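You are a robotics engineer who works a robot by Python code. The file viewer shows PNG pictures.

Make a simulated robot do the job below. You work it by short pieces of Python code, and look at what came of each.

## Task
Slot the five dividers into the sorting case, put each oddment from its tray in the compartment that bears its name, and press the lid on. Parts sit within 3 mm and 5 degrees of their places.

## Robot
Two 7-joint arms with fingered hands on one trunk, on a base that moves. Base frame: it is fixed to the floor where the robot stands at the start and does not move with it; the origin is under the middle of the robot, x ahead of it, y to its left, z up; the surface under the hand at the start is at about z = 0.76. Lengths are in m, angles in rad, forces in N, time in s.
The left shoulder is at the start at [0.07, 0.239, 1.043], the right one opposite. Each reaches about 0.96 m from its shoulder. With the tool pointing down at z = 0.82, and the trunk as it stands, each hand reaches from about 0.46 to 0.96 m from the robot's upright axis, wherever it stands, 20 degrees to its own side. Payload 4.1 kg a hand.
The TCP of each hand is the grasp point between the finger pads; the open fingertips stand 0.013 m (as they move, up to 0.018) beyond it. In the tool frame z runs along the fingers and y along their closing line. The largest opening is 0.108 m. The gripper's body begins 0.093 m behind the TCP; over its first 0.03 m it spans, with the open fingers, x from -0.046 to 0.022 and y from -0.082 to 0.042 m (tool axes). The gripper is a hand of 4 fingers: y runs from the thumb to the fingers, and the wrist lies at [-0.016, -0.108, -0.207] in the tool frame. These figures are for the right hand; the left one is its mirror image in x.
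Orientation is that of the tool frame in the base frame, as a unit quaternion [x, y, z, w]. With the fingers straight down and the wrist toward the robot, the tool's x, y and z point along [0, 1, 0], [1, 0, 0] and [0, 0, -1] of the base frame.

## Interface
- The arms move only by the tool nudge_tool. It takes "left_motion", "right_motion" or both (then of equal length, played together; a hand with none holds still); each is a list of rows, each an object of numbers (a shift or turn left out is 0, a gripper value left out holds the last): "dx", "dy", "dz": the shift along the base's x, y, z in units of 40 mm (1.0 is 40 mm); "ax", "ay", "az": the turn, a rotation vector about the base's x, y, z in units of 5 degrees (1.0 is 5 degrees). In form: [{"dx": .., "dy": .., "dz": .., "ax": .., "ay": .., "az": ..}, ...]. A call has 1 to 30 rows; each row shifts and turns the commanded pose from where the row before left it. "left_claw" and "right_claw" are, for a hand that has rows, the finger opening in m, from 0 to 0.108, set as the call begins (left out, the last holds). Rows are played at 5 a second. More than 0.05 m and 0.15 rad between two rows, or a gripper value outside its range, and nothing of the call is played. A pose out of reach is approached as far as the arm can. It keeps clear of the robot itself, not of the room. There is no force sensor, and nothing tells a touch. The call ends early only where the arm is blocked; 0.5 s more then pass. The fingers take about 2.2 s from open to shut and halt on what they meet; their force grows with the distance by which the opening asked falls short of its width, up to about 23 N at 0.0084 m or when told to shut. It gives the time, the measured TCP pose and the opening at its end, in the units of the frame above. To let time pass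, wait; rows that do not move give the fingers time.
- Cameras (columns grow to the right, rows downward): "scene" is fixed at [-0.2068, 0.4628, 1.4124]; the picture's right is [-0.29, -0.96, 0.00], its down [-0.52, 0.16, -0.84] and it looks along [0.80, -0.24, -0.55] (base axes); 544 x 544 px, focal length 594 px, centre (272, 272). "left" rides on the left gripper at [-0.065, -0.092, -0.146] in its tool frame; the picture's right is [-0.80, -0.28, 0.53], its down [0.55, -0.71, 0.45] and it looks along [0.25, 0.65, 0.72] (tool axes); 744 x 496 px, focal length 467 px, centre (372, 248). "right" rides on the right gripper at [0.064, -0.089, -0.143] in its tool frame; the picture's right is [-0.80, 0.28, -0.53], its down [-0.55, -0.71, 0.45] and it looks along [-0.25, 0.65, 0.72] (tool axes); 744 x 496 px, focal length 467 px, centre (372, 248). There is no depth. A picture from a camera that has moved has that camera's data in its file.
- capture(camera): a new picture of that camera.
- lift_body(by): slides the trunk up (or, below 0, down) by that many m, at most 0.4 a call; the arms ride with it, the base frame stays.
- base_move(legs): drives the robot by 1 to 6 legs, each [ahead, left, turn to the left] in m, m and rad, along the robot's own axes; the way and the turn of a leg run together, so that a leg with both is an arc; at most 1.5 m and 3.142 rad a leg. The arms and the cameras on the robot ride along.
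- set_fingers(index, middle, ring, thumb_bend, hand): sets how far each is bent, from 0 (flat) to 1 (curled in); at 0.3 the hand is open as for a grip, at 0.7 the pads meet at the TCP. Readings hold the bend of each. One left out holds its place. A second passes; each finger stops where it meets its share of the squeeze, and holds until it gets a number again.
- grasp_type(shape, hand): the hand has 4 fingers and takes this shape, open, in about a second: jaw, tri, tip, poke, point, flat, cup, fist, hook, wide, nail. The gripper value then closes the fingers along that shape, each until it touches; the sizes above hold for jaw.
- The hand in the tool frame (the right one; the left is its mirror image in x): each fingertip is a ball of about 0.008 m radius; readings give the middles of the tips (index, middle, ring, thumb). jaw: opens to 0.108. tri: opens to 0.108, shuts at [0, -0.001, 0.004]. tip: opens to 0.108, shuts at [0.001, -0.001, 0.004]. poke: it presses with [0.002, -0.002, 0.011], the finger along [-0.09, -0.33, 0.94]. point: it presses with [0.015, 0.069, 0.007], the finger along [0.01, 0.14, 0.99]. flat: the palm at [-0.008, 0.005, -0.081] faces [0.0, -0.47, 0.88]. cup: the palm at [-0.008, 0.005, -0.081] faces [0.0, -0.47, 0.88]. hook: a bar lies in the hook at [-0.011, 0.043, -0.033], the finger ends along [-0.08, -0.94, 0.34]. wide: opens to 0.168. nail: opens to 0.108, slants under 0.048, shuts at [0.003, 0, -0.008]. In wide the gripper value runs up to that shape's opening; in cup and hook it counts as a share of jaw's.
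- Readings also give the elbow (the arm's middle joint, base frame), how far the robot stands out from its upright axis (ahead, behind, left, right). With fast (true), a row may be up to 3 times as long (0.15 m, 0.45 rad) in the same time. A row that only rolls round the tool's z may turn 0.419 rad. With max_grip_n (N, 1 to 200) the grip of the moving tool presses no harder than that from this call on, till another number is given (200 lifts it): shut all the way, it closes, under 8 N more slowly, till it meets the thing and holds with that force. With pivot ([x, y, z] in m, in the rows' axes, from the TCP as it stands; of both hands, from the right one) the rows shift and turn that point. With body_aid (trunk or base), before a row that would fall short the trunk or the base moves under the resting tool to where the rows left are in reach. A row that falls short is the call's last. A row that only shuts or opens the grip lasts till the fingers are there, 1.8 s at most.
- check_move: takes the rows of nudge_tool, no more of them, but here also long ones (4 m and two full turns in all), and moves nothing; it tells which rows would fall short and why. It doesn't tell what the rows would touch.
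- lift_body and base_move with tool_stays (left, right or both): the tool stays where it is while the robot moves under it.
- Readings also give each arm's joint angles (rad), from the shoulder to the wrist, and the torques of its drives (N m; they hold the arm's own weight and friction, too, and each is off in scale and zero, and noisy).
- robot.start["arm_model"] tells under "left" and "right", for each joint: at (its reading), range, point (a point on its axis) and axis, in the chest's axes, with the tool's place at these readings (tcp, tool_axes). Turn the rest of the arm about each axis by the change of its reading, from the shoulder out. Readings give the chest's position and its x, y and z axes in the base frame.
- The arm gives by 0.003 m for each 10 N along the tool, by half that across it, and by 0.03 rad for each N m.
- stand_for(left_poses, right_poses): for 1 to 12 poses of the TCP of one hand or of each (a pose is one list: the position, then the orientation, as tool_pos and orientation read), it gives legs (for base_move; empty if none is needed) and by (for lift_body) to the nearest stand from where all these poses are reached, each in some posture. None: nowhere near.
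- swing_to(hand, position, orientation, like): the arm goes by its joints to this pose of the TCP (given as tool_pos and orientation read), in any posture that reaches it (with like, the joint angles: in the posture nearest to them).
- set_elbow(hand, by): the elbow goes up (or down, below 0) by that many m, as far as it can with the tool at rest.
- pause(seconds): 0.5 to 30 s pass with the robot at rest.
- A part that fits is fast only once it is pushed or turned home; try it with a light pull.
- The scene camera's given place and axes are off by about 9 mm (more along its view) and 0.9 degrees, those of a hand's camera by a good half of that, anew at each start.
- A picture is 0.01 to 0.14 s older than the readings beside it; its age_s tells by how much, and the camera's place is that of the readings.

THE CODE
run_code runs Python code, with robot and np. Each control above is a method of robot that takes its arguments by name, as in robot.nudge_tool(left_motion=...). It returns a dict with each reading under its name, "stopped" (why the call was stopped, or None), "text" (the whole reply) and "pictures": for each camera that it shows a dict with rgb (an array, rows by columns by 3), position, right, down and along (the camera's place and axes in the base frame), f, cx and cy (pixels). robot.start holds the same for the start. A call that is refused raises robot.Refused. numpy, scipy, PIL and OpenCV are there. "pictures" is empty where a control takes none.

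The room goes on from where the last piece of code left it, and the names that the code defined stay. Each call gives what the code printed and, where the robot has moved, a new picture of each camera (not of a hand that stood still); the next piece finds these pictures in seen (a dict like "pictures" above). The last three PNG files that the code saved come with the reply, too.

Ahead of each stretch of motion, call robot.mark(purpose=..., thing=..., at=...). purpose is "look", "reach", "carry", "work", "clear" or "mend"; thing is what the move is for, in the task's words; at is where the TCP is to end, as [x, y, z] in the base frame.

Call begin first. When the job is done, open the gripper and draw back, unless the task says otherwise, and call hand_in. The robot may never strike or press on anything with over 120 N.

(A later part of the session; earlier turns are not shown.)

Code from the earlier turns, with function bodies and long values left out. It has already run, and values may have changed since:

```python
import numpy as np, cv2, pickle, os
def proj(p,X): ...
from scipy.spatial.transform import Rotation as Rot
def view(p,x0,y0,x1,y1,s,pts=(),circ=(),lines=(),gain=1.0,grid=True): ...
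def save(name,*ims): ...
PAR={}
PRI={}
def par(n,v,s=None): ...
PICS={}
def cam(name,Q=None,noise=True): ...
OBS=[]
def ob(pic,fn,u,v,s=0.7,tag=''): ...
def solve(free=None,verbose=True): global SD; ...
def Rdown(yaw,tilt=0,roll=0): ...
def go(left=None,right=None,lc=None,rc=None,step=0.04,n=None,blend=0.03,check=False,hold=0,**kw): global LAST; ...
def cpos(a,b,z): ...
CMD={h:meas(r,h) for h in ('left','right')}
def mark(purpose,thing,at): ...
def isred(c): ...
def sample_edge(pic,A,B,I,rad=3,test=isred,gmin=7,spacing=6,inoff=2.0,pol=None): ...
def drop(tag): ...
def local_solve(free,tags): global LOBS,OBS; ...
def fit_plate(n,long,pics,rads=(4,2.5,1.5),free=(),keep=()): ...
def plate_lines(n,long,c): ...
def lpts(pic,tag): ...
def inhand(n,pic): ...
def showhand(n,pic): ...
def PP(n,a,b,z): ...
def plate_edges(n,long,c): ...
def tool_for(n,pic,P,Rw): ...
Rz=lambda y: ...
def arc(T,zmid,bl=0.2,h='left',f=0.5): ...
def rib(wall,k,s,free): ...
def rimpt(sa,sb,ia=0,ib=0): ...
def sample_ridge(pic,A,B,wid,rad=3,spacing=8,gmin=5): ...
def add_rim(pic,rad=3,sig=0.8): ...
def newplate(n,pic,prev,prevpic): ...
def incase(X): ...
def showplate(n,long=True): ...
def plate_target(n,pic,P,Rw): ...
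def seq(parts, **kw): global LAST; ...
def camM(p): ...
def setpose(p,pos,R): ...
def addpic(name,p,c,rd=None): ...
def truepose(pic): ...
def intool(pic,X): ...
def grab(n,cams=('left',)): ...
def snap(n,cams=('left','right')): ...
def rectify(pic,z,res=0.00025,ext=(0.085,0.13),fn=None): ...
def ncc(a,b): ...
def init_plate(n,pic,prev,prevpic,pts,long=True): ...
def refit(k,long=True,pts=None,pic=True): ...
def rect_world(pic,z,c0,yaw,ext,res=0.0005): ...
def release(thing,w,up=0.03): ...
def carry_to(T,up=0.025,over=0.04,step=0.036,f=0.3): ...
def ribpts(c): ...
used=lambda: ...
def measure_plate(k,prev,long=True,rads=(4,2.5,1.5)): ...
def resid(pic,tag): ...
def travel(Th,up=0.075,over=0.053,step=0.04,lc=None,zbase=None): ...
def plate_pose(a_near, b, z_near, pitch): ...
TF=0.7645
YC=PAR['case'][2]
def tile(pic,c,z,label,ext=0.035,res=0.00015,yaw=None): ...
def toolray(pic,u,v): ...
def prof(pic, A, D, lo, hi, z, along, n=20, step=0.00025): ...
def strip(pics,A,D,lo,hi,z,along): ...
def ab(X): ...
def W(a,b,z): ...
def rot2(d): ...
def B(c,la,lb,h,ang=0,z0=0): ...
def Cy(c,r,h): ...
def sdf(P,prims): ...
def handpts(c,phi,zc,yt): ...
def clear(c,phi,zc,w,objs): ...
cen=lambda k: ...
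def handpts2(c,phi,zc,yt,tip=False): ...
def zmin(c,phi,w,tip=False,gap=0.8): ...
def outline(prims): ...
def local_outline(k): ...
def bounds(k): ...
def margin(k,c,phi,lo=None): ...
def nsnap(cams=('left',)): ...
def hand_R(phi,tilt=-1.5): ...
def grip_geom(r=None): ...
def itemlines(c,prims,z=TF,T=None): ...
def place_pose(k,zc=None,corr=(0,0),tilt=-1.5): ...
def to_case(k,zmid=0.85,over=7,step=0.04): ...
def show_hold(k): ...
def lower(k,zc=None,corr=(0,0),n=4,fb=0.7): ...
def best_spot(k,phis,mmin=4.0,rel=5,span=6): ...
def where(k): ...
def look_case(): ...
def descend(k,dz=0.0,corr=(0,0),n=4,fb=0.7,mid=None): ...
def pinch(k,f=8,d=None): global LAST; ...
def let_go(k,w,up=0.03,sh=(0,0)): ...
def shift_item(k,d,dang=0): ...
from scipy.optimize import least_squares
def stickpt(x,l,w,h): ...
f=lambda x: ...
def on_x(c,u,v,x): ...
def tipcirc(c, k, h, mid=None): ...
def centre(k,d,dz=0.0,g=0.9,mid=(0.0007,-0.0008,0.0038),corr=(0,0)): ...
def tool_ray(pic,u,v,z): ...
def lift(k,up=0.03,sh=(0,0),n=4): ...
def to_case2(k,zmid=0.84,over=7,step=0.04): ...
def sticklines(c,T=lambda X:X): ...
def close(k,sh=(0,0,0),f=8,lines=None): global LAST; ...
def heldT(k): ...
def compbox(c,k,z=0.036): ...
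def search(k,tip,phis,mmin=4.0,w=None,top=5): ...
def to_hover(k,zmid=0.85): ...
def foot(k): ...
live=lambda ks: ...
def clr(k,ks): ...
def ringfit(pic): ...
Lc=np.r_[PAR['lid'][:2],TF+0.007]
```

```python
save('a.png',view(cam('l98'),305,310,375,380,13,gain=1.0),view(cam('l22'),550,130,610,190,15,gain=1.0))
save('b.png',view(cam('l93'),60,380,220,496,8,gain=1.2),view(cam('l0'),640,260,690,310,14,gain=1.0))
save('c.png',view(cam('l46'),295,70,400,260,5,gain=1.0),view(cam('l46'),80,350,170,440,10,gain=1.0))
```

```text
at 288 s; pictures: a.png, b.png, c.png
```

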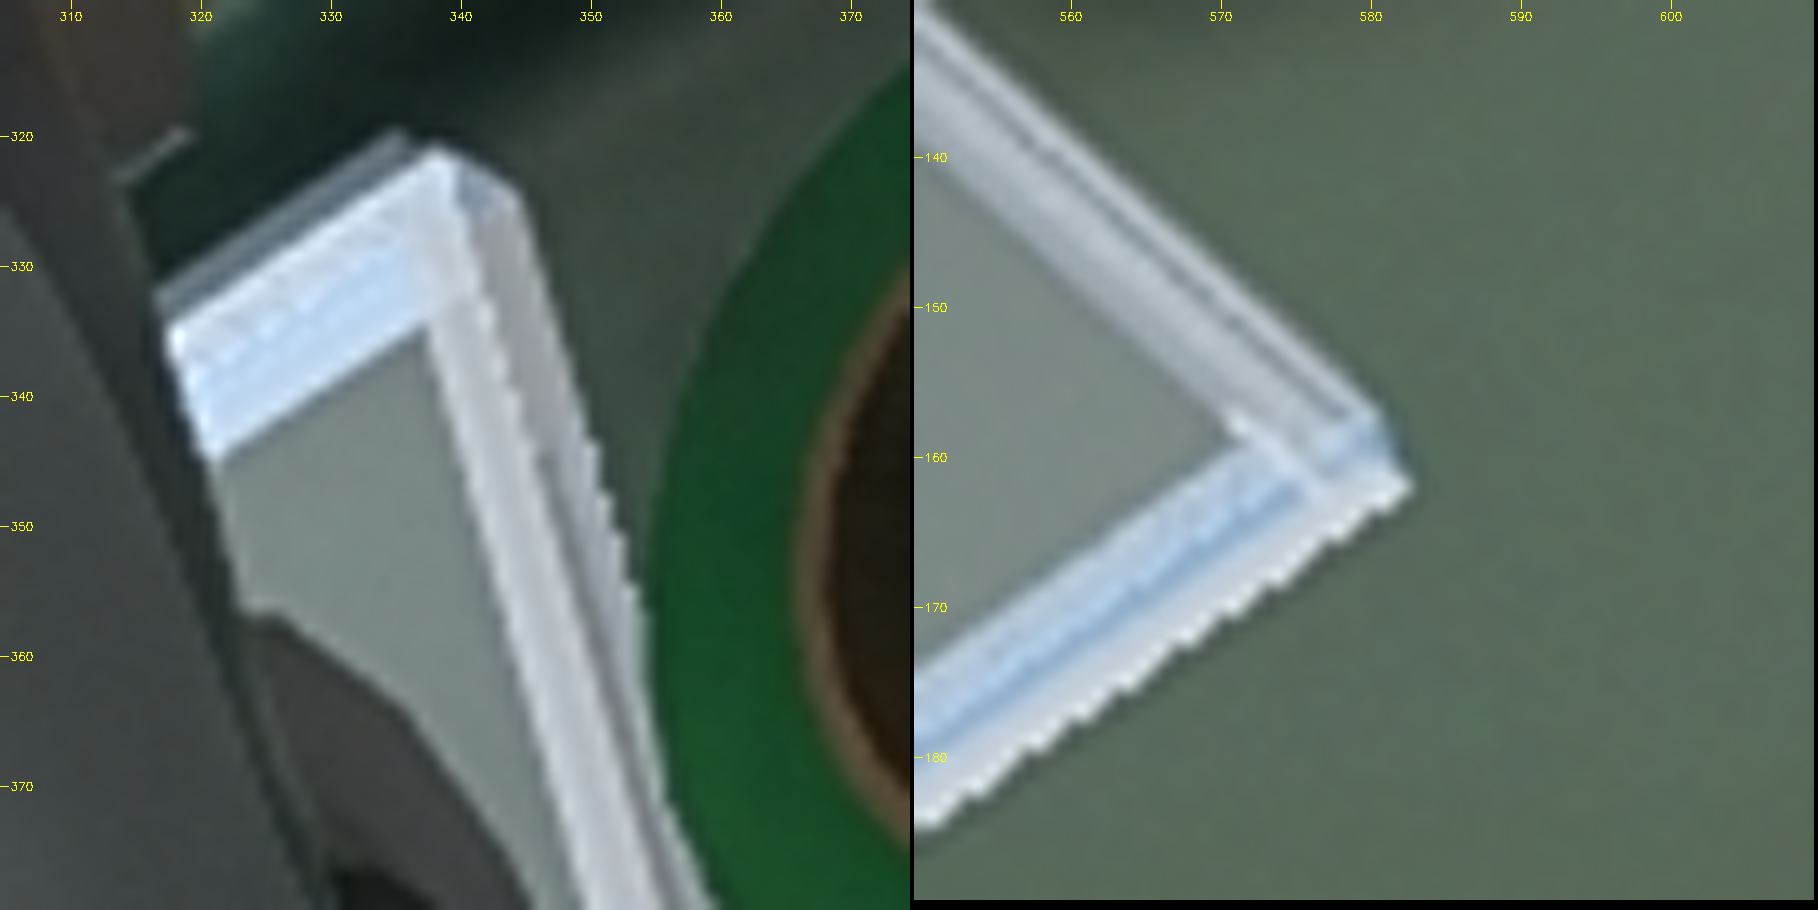

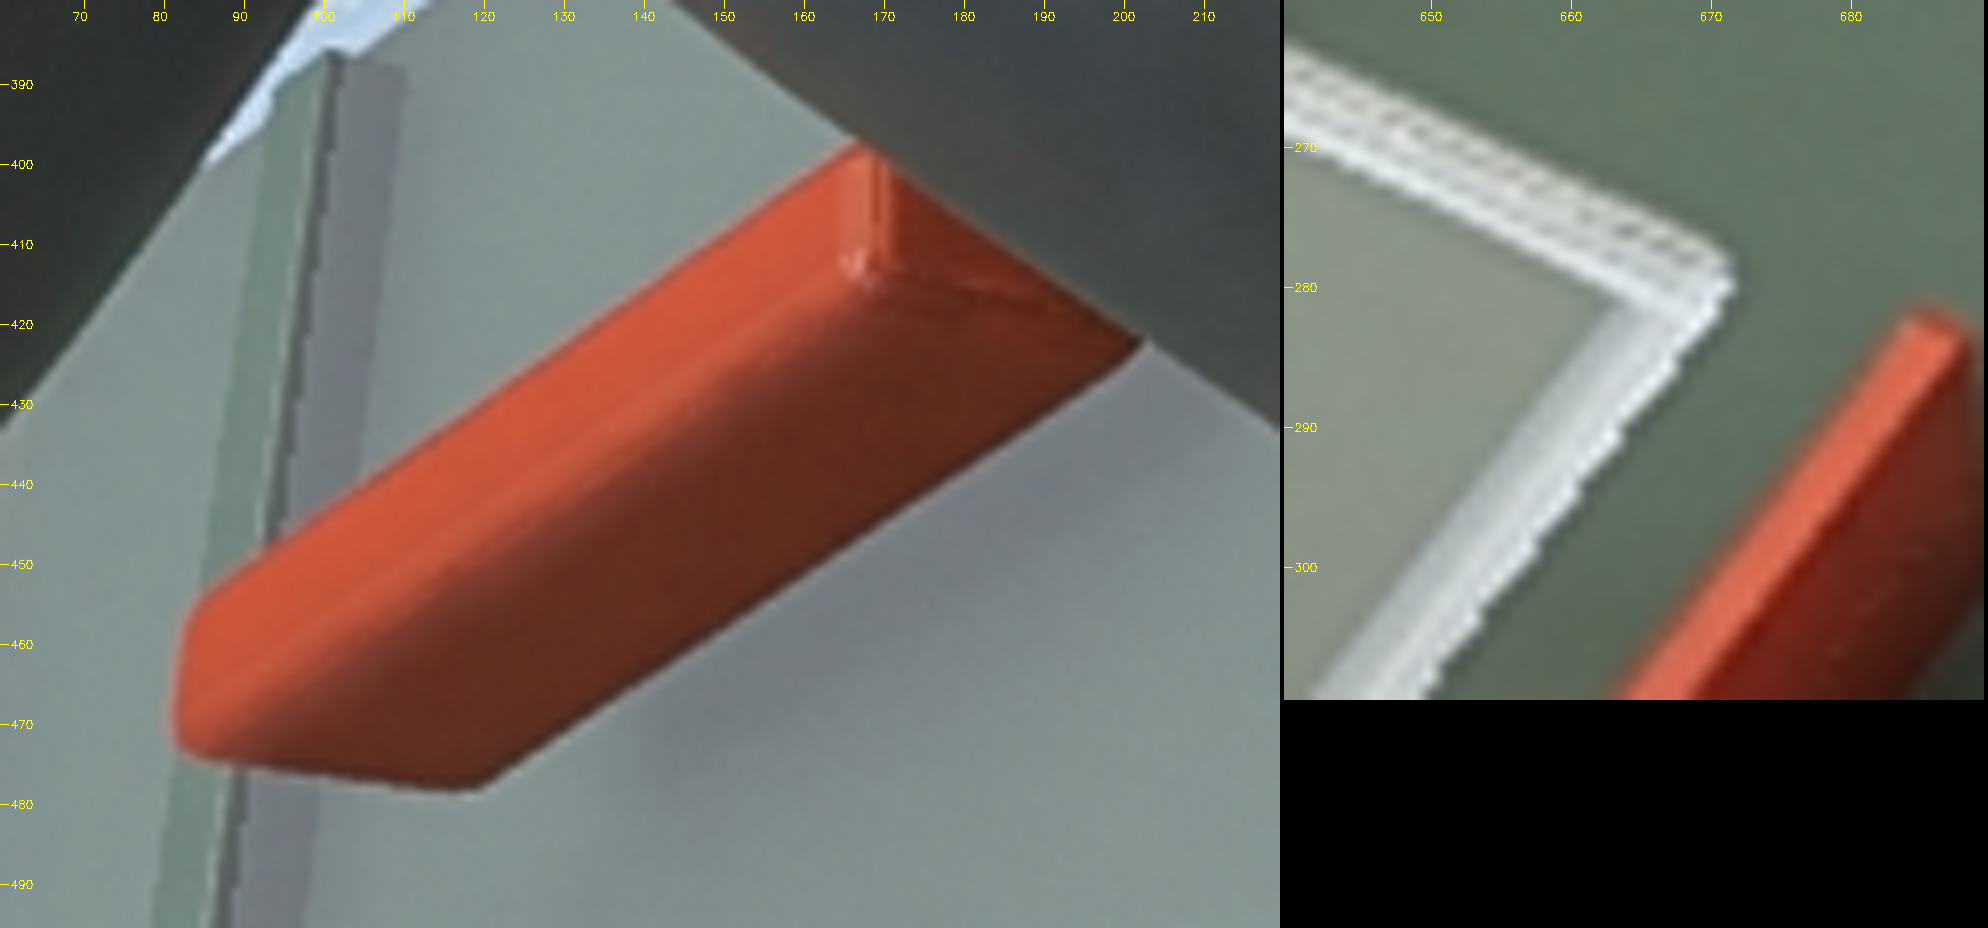

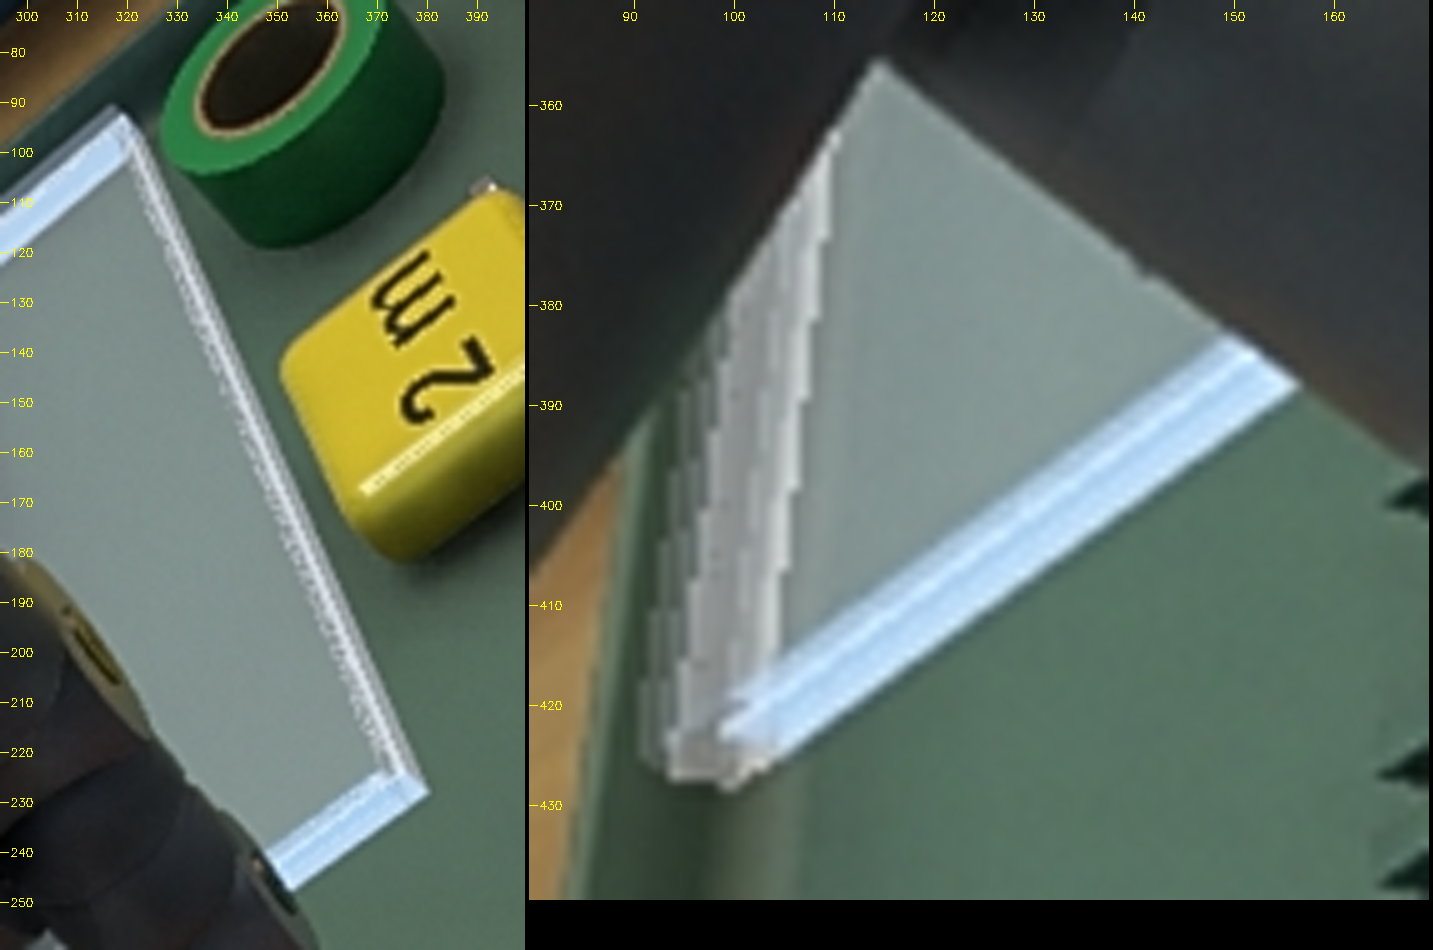

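```python
par('LID',[0.539,0.4986,0.7715,0,0,0.4059],[0.01,0.01,0.002,0.0005,0.0005,0.03])   # pose of the top face's middle
par('LD',[0.163,0.252,0.007],[0.01,0.01,0.003])
par('HD',[0,0,0.0095,0.065,0.020],[0.001,0.001,0.004,0.01,0.006])
def lidR(x): return Rot.from_euler('z',x[5])*Rot.from_rotvec([x[3],x[4],0])
def lp(key,sa,sb,low): return lambda Q:Q[key][:3]+lidR(Q[key]).apply([sa*Q['LD'][0]/2,sb*Q['LD'][1]/2,-low*Q['LD'][2]])
def hp(key,sa,sb,top): return lambda Q:Q[key][:3]+lidR(Q[key]).apply([Q['HD'][0]+sa*Q['HD'][2]/2,Q['HD'][1]+sb*Q['HD'][3]/2,top*Q['HD'][4]])
def lidlines(c,key='LID',low=True):
    K=[(1,1),(1,-1),(-1,-1),(-1,1)]; out=[]
    def seg(A,B):
        X=A+np.linspace(0,1,9)[:,None]*(B-A); X=X[(X-c['position'])@c['along']>0.03]
        if len(X)>1: q=proj(c,X); out.extend(zip(q[:-1],q[1:]))
    for i in range(4):
        a,b=K[i],K[(i+1)%4]
        for t in ((0,1) if low else (0,)): seg(lp(key,*a,t)(PAR),lp(key,*b,t)(PAR))
        for t in (0,1): seg(hp(key,*a,t)(PAR),hp(key,*b,t)(PAR))
    return out
save('a.png',view(cam('l0'),330,180,700,496,4,lines=lidlines(cam('l0')),gain=1.2))
save('b.png',view(cam('l93'),0,270,420,496,4,lines=lidlines(cam('l93')),gain=1.2))
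```

```text
at 288 s; pictures: a.png, b.png
```

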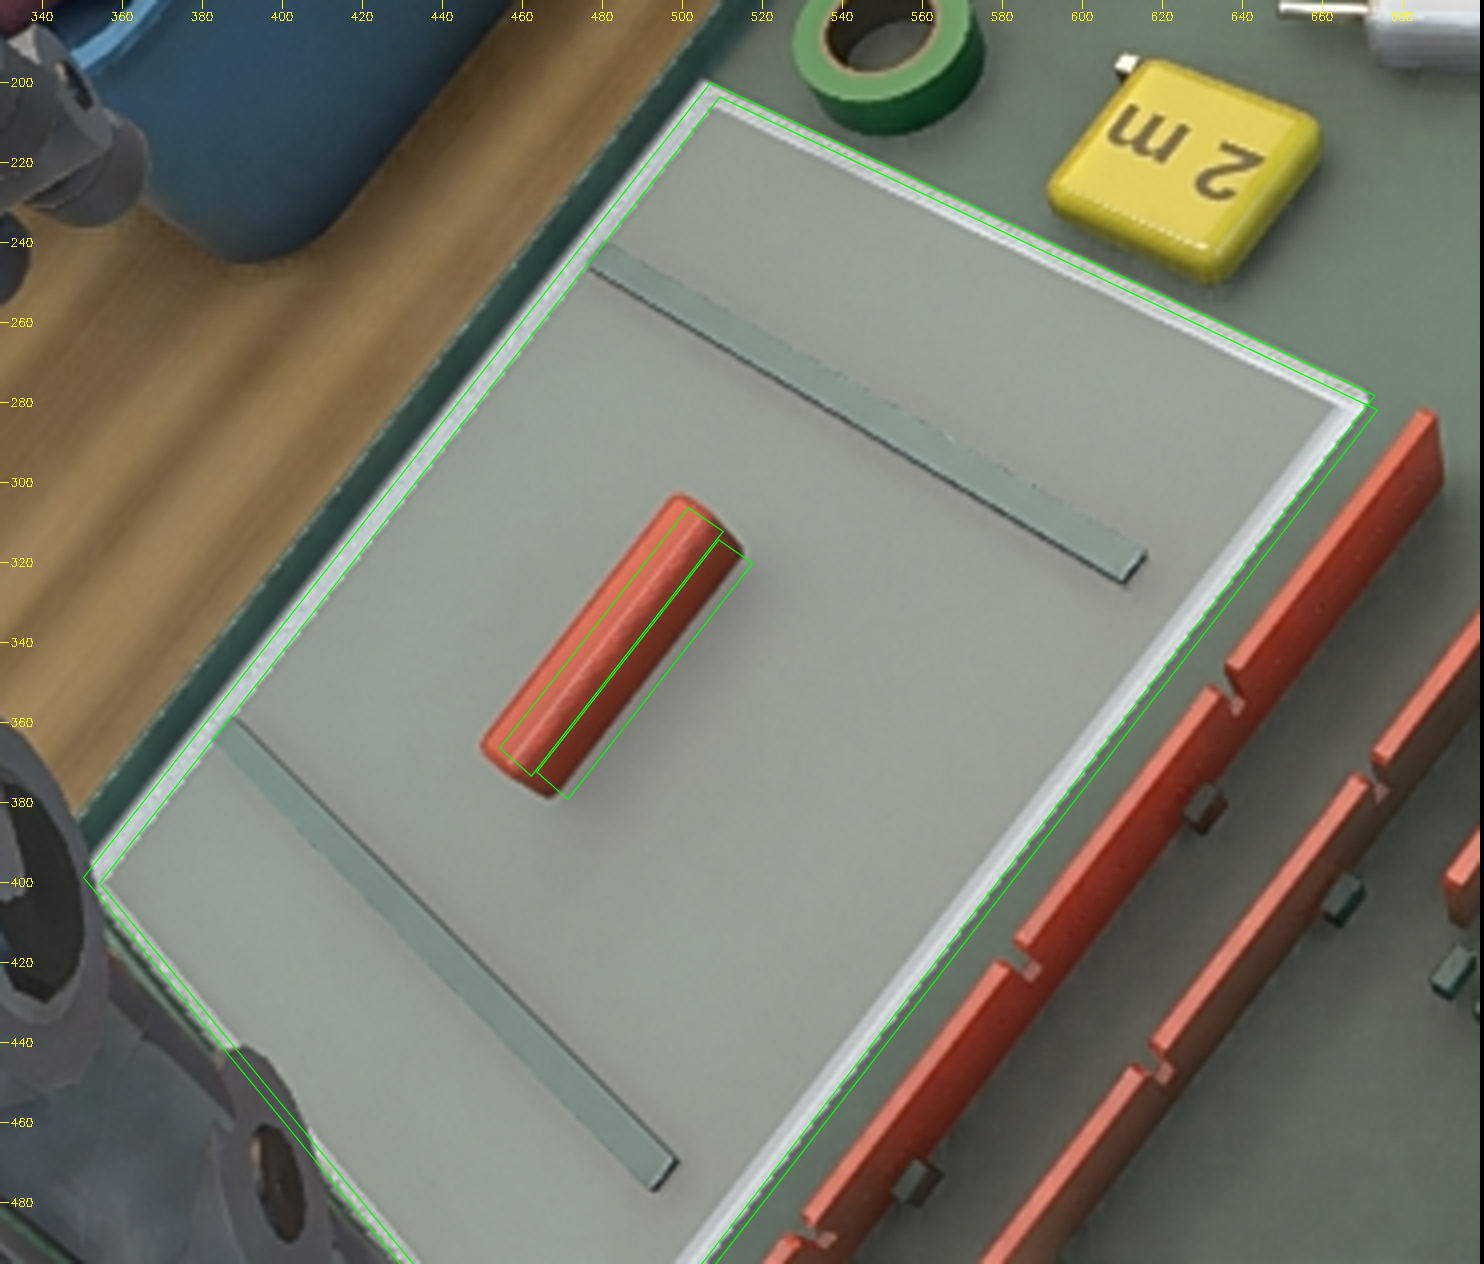

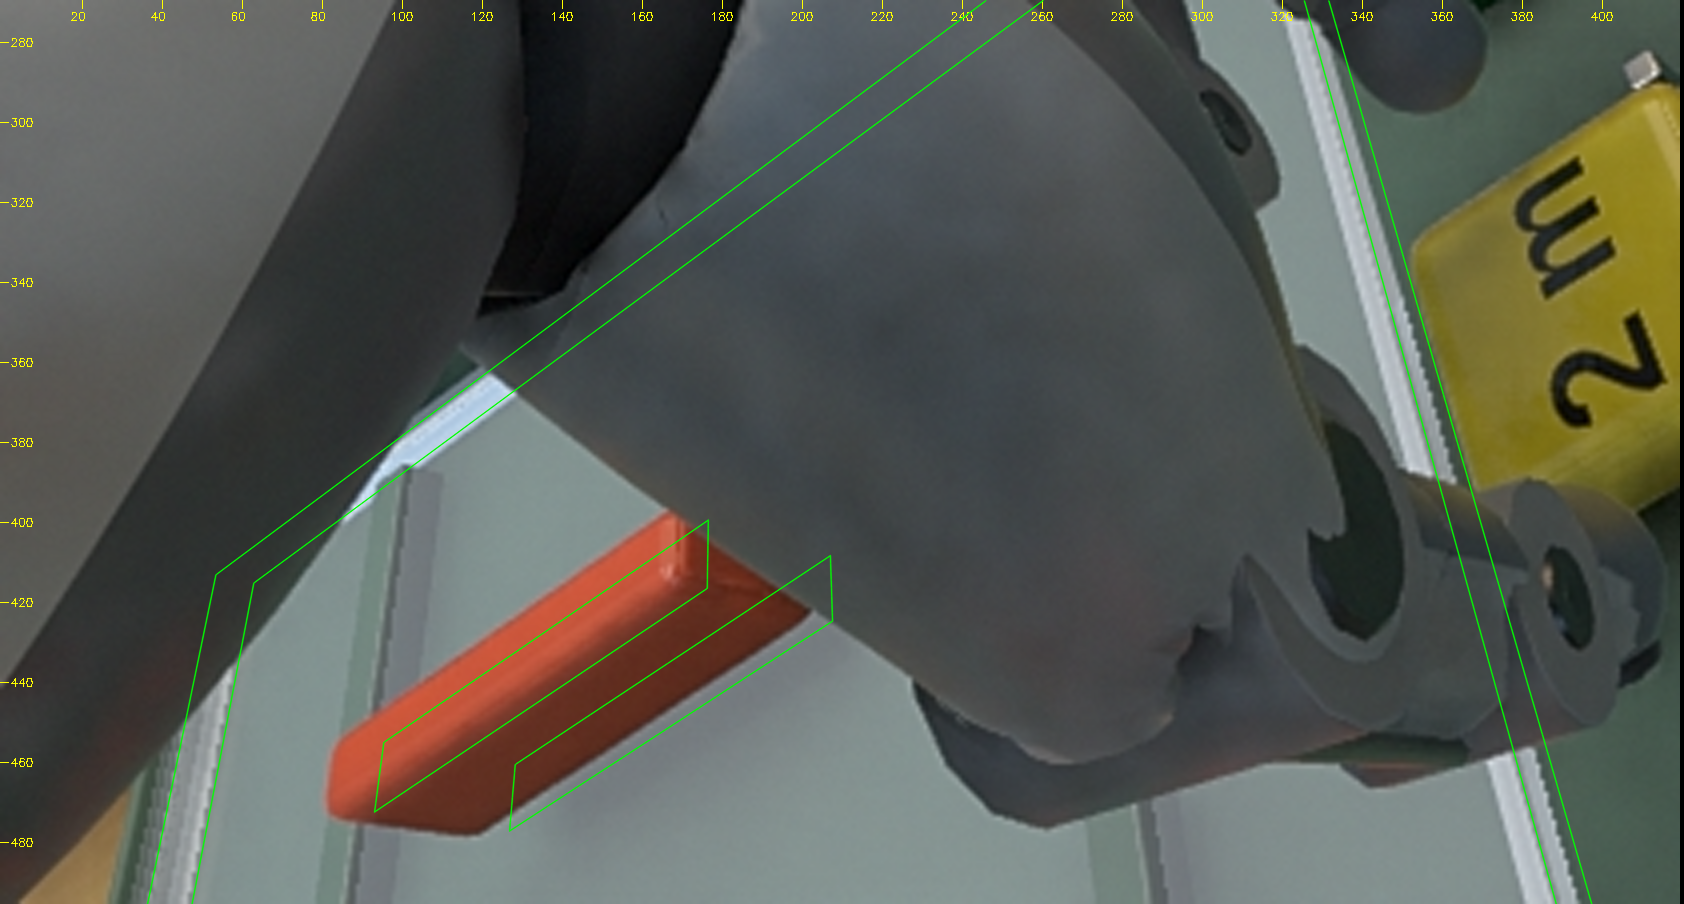

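```python
from scipy.ndimage import map_coordinates, gaussian_filter1d, gaussian_filter
OBS[:]=[o for o in OBS if o[5]!='LID']
for pic,args,q in [('l0',(1,-1,0),(505.3,200.2)),('l0',(-1,-1,0),(670.3,277.5)),('l0',(-1,-1,1),(671.5,280.3)),('l0',(1,1,0),(351,397.5)),
  ('l22',(1,-1,0),(463,51.5)),('l22',(-1,-1,0),(580.5,157)),('l22',(-1,-1,1),(582.6,162)),('l2',(1,-1,0),(503.3,9.5)),
  ('l46',(1,-1,0),(317,90)),('l46',(-1,-1,1),(380.5,228)),('l46',(-1,1,0),(90.5,425.5)),('l46',(-1,1,1),(100,428.5)),('l98',(1,-1,0),(335,319.5)),('l98',(1,-1,1),(344.5,324))]:
    ob(pic,lp('LID',*args),*q,0.8,'LID')
PRI['LID']=(PRI['LID'][0],np.array([0.01,0.01,0.01,0.0005,0.0005,0.03]))
LP=['l0','l2','l22','l46','l98']
local_solve(['LID','LD']+['n_'+p for p in LP],['LID']); print(PAR['LID'],PAR['LD'],SD['LID'],SD['LD'])
def boxsdf(P,h):
    D=np.abs(P)-h; return np.linalg.norm(np.maximum(D,0),axis=-1)+np.minimum(D.max(-1),0)
def raymin(o,d,h):
    t0=-(d@o); lo=t0-0.2; hi=t0+0.2; g=0.381966
    for _ in range(26):
        a=lo+g*(hi-lo); b=hi-g*(hi-lo); fa=boxsdf(o+a[:,None]*d,h); fb=boxsdf(o+b[:,None]*d,h); m=fa<fb
        hi=np.where(m,b,hi); lo=np.where(m,lo,a)
    t=(lo+hi)/2; return boxsdf(o+t[:,None]*d,h),t
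def rays(c,pts):
    d=(pts[:,:1]-c['cx'])/c['f']*c['right']+(pts[:,1:]-c['cy'])/c['f']*c['down']+c['along']; return d/np.linalg.norm(d,axis=1)[:,None]
def lid_edge_pts(pic,key='LID',rad=4,spacing=8,outtest=None,gmin=6):
    c=cam(pic); im=PICS[pic]['rgb'].astype(np.float32); x=PAR[key]; o=lidR(x).inv().apply(c['position']-x[:3]); out=[]
    for (A,B,vis) in [((1,1),(1,-1),o[0]>PAR['LD'][0]/2),((-1,1),(-1,-1),o[0]<-PAR['LD'][0]/2),((1,1),(-1,1),o[1]>PAR['LD'][1]/2),((1,-1),(-1,-1),o[1]<-PAR['LD'][1]/2)]:
        PA,PB=lp(key,*A,int(vis))(PAR),lp(key,*B,int(vis))(PAR); last=None
        for f in np.linspace(0.03,0.97,120):
            X=PA+f*(PB-PA)
            if (X-c['position'])@c['along']<0.04: continue
            q=proj(c,X)
            if not(9<q[0]<im.shape[1]-10 and 9<q[1]<im.shape[0]-10): continue
            if last is not None and np.linalg.norm(q-last)<spacing: continue
            last=q; t=proj(c,X+0.002*(PB-PA))-q; t/=np.linalg.norm(t); nn=np.array([-t[1],t[0]])
            if nn@(proj(c,X+0.05*(x[:3]-X))-q)<0: nn=-nn
            s=np.arange(-rad-3,rad+8.01,0.25); G=q+s[:,None,None]*nn+np.array([-2,-1,0,1,2])[None,:,None]*t
            pr=np.stack([map_coordinates(im[...,k],[G[...,1],G[...,0]],order=1,mode='nearest').mean(1) for k in range(3)],1)
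            d=gaussian_filter1d(pr[:,2],1.5,order=1)*4
            ok=[j for j in range(1,len(s)-1) if abs(s[j])<=rad and d[j]>=d[j-1] and d[j]>d[j+1] and d[j]>gmin]
            if not ok: continue
            j=ok[0]; oc=pr[max(0,j-8)]
            if not (outtest or (lambda oc:oc[1]>oc[0]+5 and oc[1]>oc[2]))(oc): continue
            if pr[j:j+28,2].max()<oc[2]+45: continue
            out.append(q+(s[j]+0.125*(d[j-1]-d[j+1])/(d[j-1]-2*d[j]+d[j+1]))*nn)
    return np.array(out).reshape(-1,2)
def handle_pts(pic,key='LID',outtest=None,tol=0.005):
    c=cam(pic); im=PICS[pic]['rgb'].astype(np.float32); red=(im[...,0]-im[...,1])/(im.sum(2)+20)
    x=PAR[key]; Hc=hp(key,0,0,0.5)(PAR); q=proj(c,np.array([hp(key,a,b,t)(PAR) for a in(-2,2) for b in(-1.3,1.3) for t in(-.3,1.3)]))
    x0,y0=np.maximum(q.min(0).astype(int),0); x1,y1=np.minimum(q.max(0).astype(int),[im.shape[1],im.shape[0]])
    if x1-x0<8 or y1-y0<8: return np.zeros((0,2))
    m=(red[y0:y1,x0:x1]>0.12).astype(np.uint8); out=[]; sm=gaussian_filter((red>0.12).astype(float),1.5); gy,gx=np.gradient(sm); RG=im[...,0]-im[...,1]
    for cnt in cv2.findContours(m,cv2.RETR_EXTERNAL,cv2.CHAIN_APPROX_NONE)[0]:
        if len(cnt)<30: continue
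        for u,v in cnt[::3,0]+[x0,y0]:
            if not(x0+3<u<x1-4 and y0+3<v<y1-4): continue
            nn=np.array([gx[v,u],gy[v,u]]); nn/=np.linalg.norm(nn)+1e-9; s=np.arange(-4,4.01,0.25); G=np.array([u,v])+s[:,None]*nn
            pr=np.stack([map_coordinates(im[...,k],[G[:,1],G[:,0]],order=1,mode='nearest') for k in range(3)],1); oc=pr[2]
            if not (outtest or (lambda oc:oc[1]>95 and oc[1]>oc[0]))(oc): continue
            # green falls on entering the handle (full-resolution luma edge)
            g=pr[:,1]; lvl=(g[4]+g[24])/2
            if g[4]-g[24]<20: continue
            j=4+np.argmax(g[4:25]<lvl); out.append(G[j-1]+(G[j]-G[j-1])*(g[j-1]-lvl)/(g[j-1]-g[j]))
    return np.array(out).reshape(-1,2)
def lid_res(c,x,LD,pts):
    R=lidR(x).inv(); o=R.apply(c['position']-x[:3])+[0,0,LD[2]/2]; v,t=raymin(o,R.apply(rays(c,pts)),np.array(LD)/2); return v/t*c['f']
def han_res(c,x,HD,pts,r):
    R=lidR(x).inv(); o=R.apply(c['position']-x[:3])-[HD[0],HD[1],HD[4]/2]; v,t=raymin(o,R.apply(rays(c,pts)),np.array([HD[2],HD[3],HD[4]])/2-r); return (v-r)/t*c['f']
PAR['HD']=np.array([0,0,0.0105,0.067,0.023]); 
LP=['l0','l1','l2','l4','l9','l10','l21','l22','l29','l30','l36','l46','l47','l93','l94','l98','l99']
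LE={p:lid_edge_pts(p) for p in LP}; HE={p:handle_pts(p) for p in LP}
for p in LP:
    if len(HE[p]): HE[p]=HE[p][abs(han_res(cam(p),PAR['LID'],PAR['HD'],HE[p],0.002))<7]
print({p:(len(LE[p]),len(HE[p])) for p in LP})
save('a.png',view(cam('l22'),280,40,620,310,5,pts=list(LE['l22'])+list(HE['l22']),gain=1.2))
```

```text
[0.5405 0.4997 0.773  0.0001 0.     0.4086] [0.1633 0.251  0.0069] [0.0006 0.0008 0.0008 0.0005 0.0005 0.0021] [0.0007 0.001  0.0005]
{'l0': (77, 54), 'l1': (89, 70), 'l2': (49, 66), 'l4': (38, 68), 'l9': (54, 54), 'l10': (87, 66), 'l21': (59, 51), 'l22': (65, 46), 'l29': (47, 0), 'l30': (44, 0), 'l36': (41, 37), 'l46': (41, 0), 'l47': (29, 0), 'l93': (19, 71), 'l94': (10, 83), 'l98': (27, 0), 'l99': (23, 0)}
at 288 s; pictures: a.png
```

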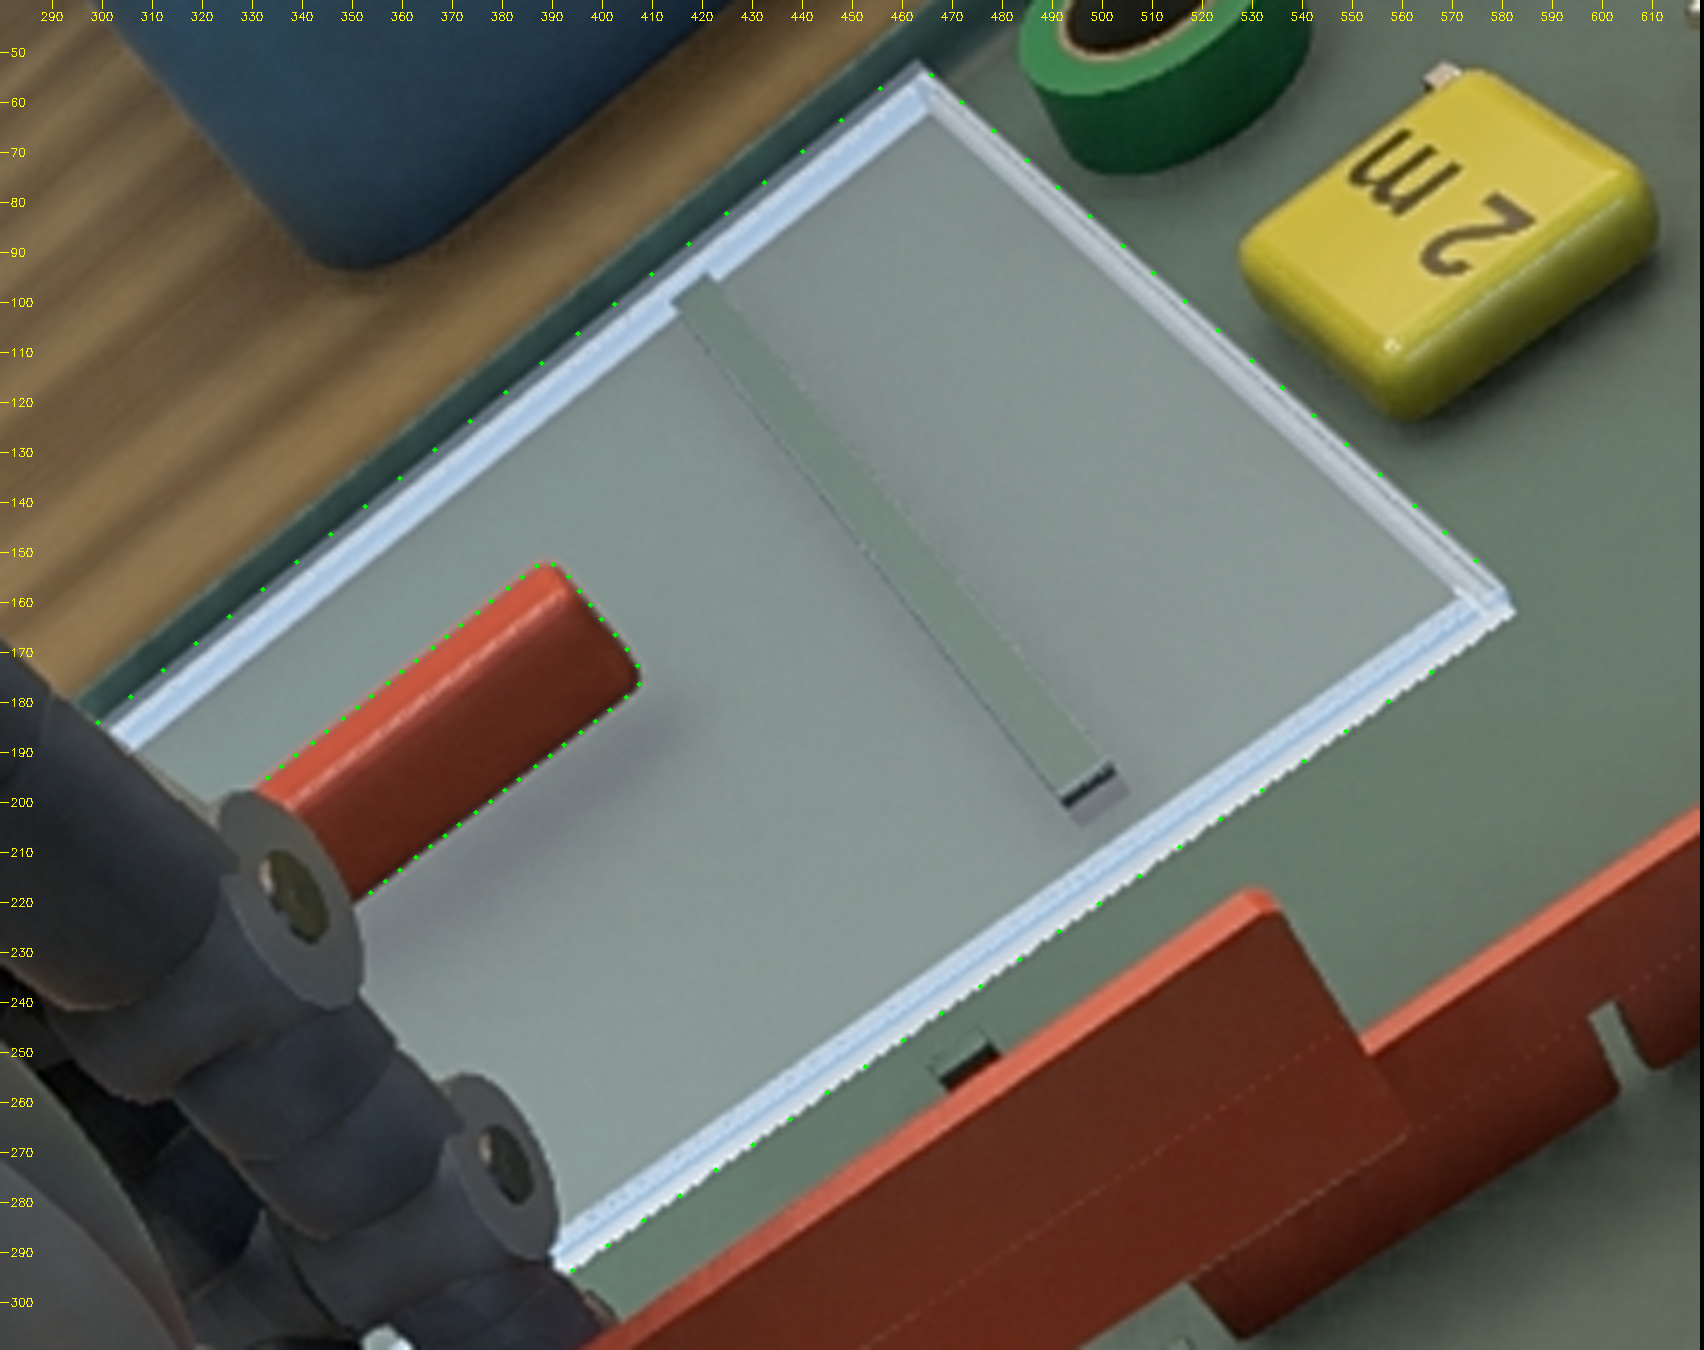

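```python
import time; t0=time.time()
from scipy.sparse import lil_matrix
def unpack(x):
    Q=dict(PAR); Q['LID']=np.r_[x[0:3],0,0,x[3]]; Q['LD']=x[4:7]; Q['HD']=x[7:12]; r=x[12]
    for i,p in enumerate(LP): Q['n_'+p]=x[13+6*i:19+6*i]
    return Q,r
def res(x):
    Q,r=unpack(x); out=[(x[7:9])/0.0003]
    for p in LP:
        c=cam(p,Q); out.append(Q['n_'+p]/PRI['n_'+p][1])
        if len(LE[p]): out.append(lid_res(c,Q['LID'],Q['LD'],LE[p])/0.9)
        if len(HE[p]): out.append(han_res(c,Q['LID'],Q['HD'],HE[p],r)/0.9)
    return np.concatenate(out)
x0=np.r_[PAR['LID'][:3],PAR['LID'][5],PAR['LD'],PAR['HD'],0.002,np.concatenate([PAR['n_'+p] for p in LP])]
Sp=lil_matrix((len(res(x0)),len(x0))); Sp[:,:13]=1; i=2
for j,p in enumerate(LP):
    m=6+len(LE[p])+len(HE[p]); Sp[i:i+m,13+6*j:19+6*j]=1; i+=m
from scipy.optimize._numdiff import approx_derivative
jac=lambda x:approx_derivative(res,x,method='2-point',abs_step=2e-5,sparsity=Sp).toarray()
o=least_squares(res,x0,jac=jac,loss='soft_l1',f_scale=1.0,x_scale=0.001,max_nfev=15)
Q,HR=unpack(o.x); sd=np.sqrt(np.diag(np.linalg.inv(o.jac.T@o.jac)))
for k_ in ('LID','LD','HD'): PAR[k_]=Q[k_].copy()
for p in LP: PAR['n_'+p]=Q['n_'+p].copy()
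print(time.time()-t0,PAR['LID'],PAR['LD']*1000,PAR['HD']*1000,HR*1000,'sd',sd[:13]*1000,'median res',np.median(abs(o.fun))*0.9)
print('case',PAR['cdim']*1000, 'lid in case frame',incase(PAR['LID'][:3])*1000)
```

```text
4.00930118560791 [0.5399 0.5002 0.7741 0.     0.     0.4096] [162.2515 251.5131   8.9341] [ 0.2177 -0.0235 11.8357 69.7256 23.6742] 3.0289522544339813 sd [0.3217 0.4067 0.4299 0.7427 0.4315 0.53   0.3661 0.1264 0.1537 0.2714 0.2669 0.2474 0.3314] median res 0.07582642081689471
case [245.4207 155.1571  37.65  ] lid in case frame [ 66.2992 440.8649  11.035 ]
at 288 s; pictures: none, as the robot has not moved
```

```python
PAR['HD'][:2]=0
yawL=PAR['LID'][5]; RL=Rdown(yawL,np.radians(-1.5)); midT=np.array([0.0,-0.0008,0.0038])
GL=PAR['LID'][:3]+[0,0,0.0105]-RL.apply(midT); p=CMD['left'][0]; Ph=GL+[0,0,0.034]
wps=[(np.r_[p[:2]+0.12*(Ph[:2]-p[:2]),0.856],None,0.04),(np.r_[Ph[:2],0.85],RL,0.05),(Ph,RL)]
Rc=Rdown(YC,np.radians(-1.5)); Gc=cpos(0,0,0.0407+0.0105)-Rc.apply(midT)
r=go(left=wps+[(GL,RL),(GL+[0,0,0.07],RL),(Gc+[0,0,0.045],Rc),(Gc-[0,0,0.012],Rc)],check=True,n=30)
mark('reach','lid',GL)
r=robot.grasp_type(shape='tri',hand='left'); LAST=r
r=go(left=wps,lc=0.028,step=0.042); print(r['left_fingertips'])
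n=nsnap(('left','right')); c_=cam('l%d'%n)
save('a.png',view(c_,0,0,744,496,2.5,lines=lidlines(c_),gain=1.2))
save('b.png',view(cam('r%d'%n),0,30,330,330,3,gain=1.5))
```

```text
30 rows every row is in reach
left fingertips at the last pose, as now bent (base frame): [[0.666, 0.072, 0.803], [0.64, 0.071, 0.859], [0.63, 0.087, 0.867], [0.631, 0.059, 0.804]]
left t 293.2 pos [0.5373 0.4971 0.8246] err mm [-3.2 -3.4  2.2] rot err mrad [-1.8 -3.1 -6.5] grip 0.0277 stopped None
[[-0.0095, 0.0211, 0.0043], [0.0105, 0.0211, 0.0042], [0.0277, -0.0066, -0.0593], [0.0008, -0.0216, 0.0033]]
at 293 s; pictures: scene, left, a.png, b.png
```

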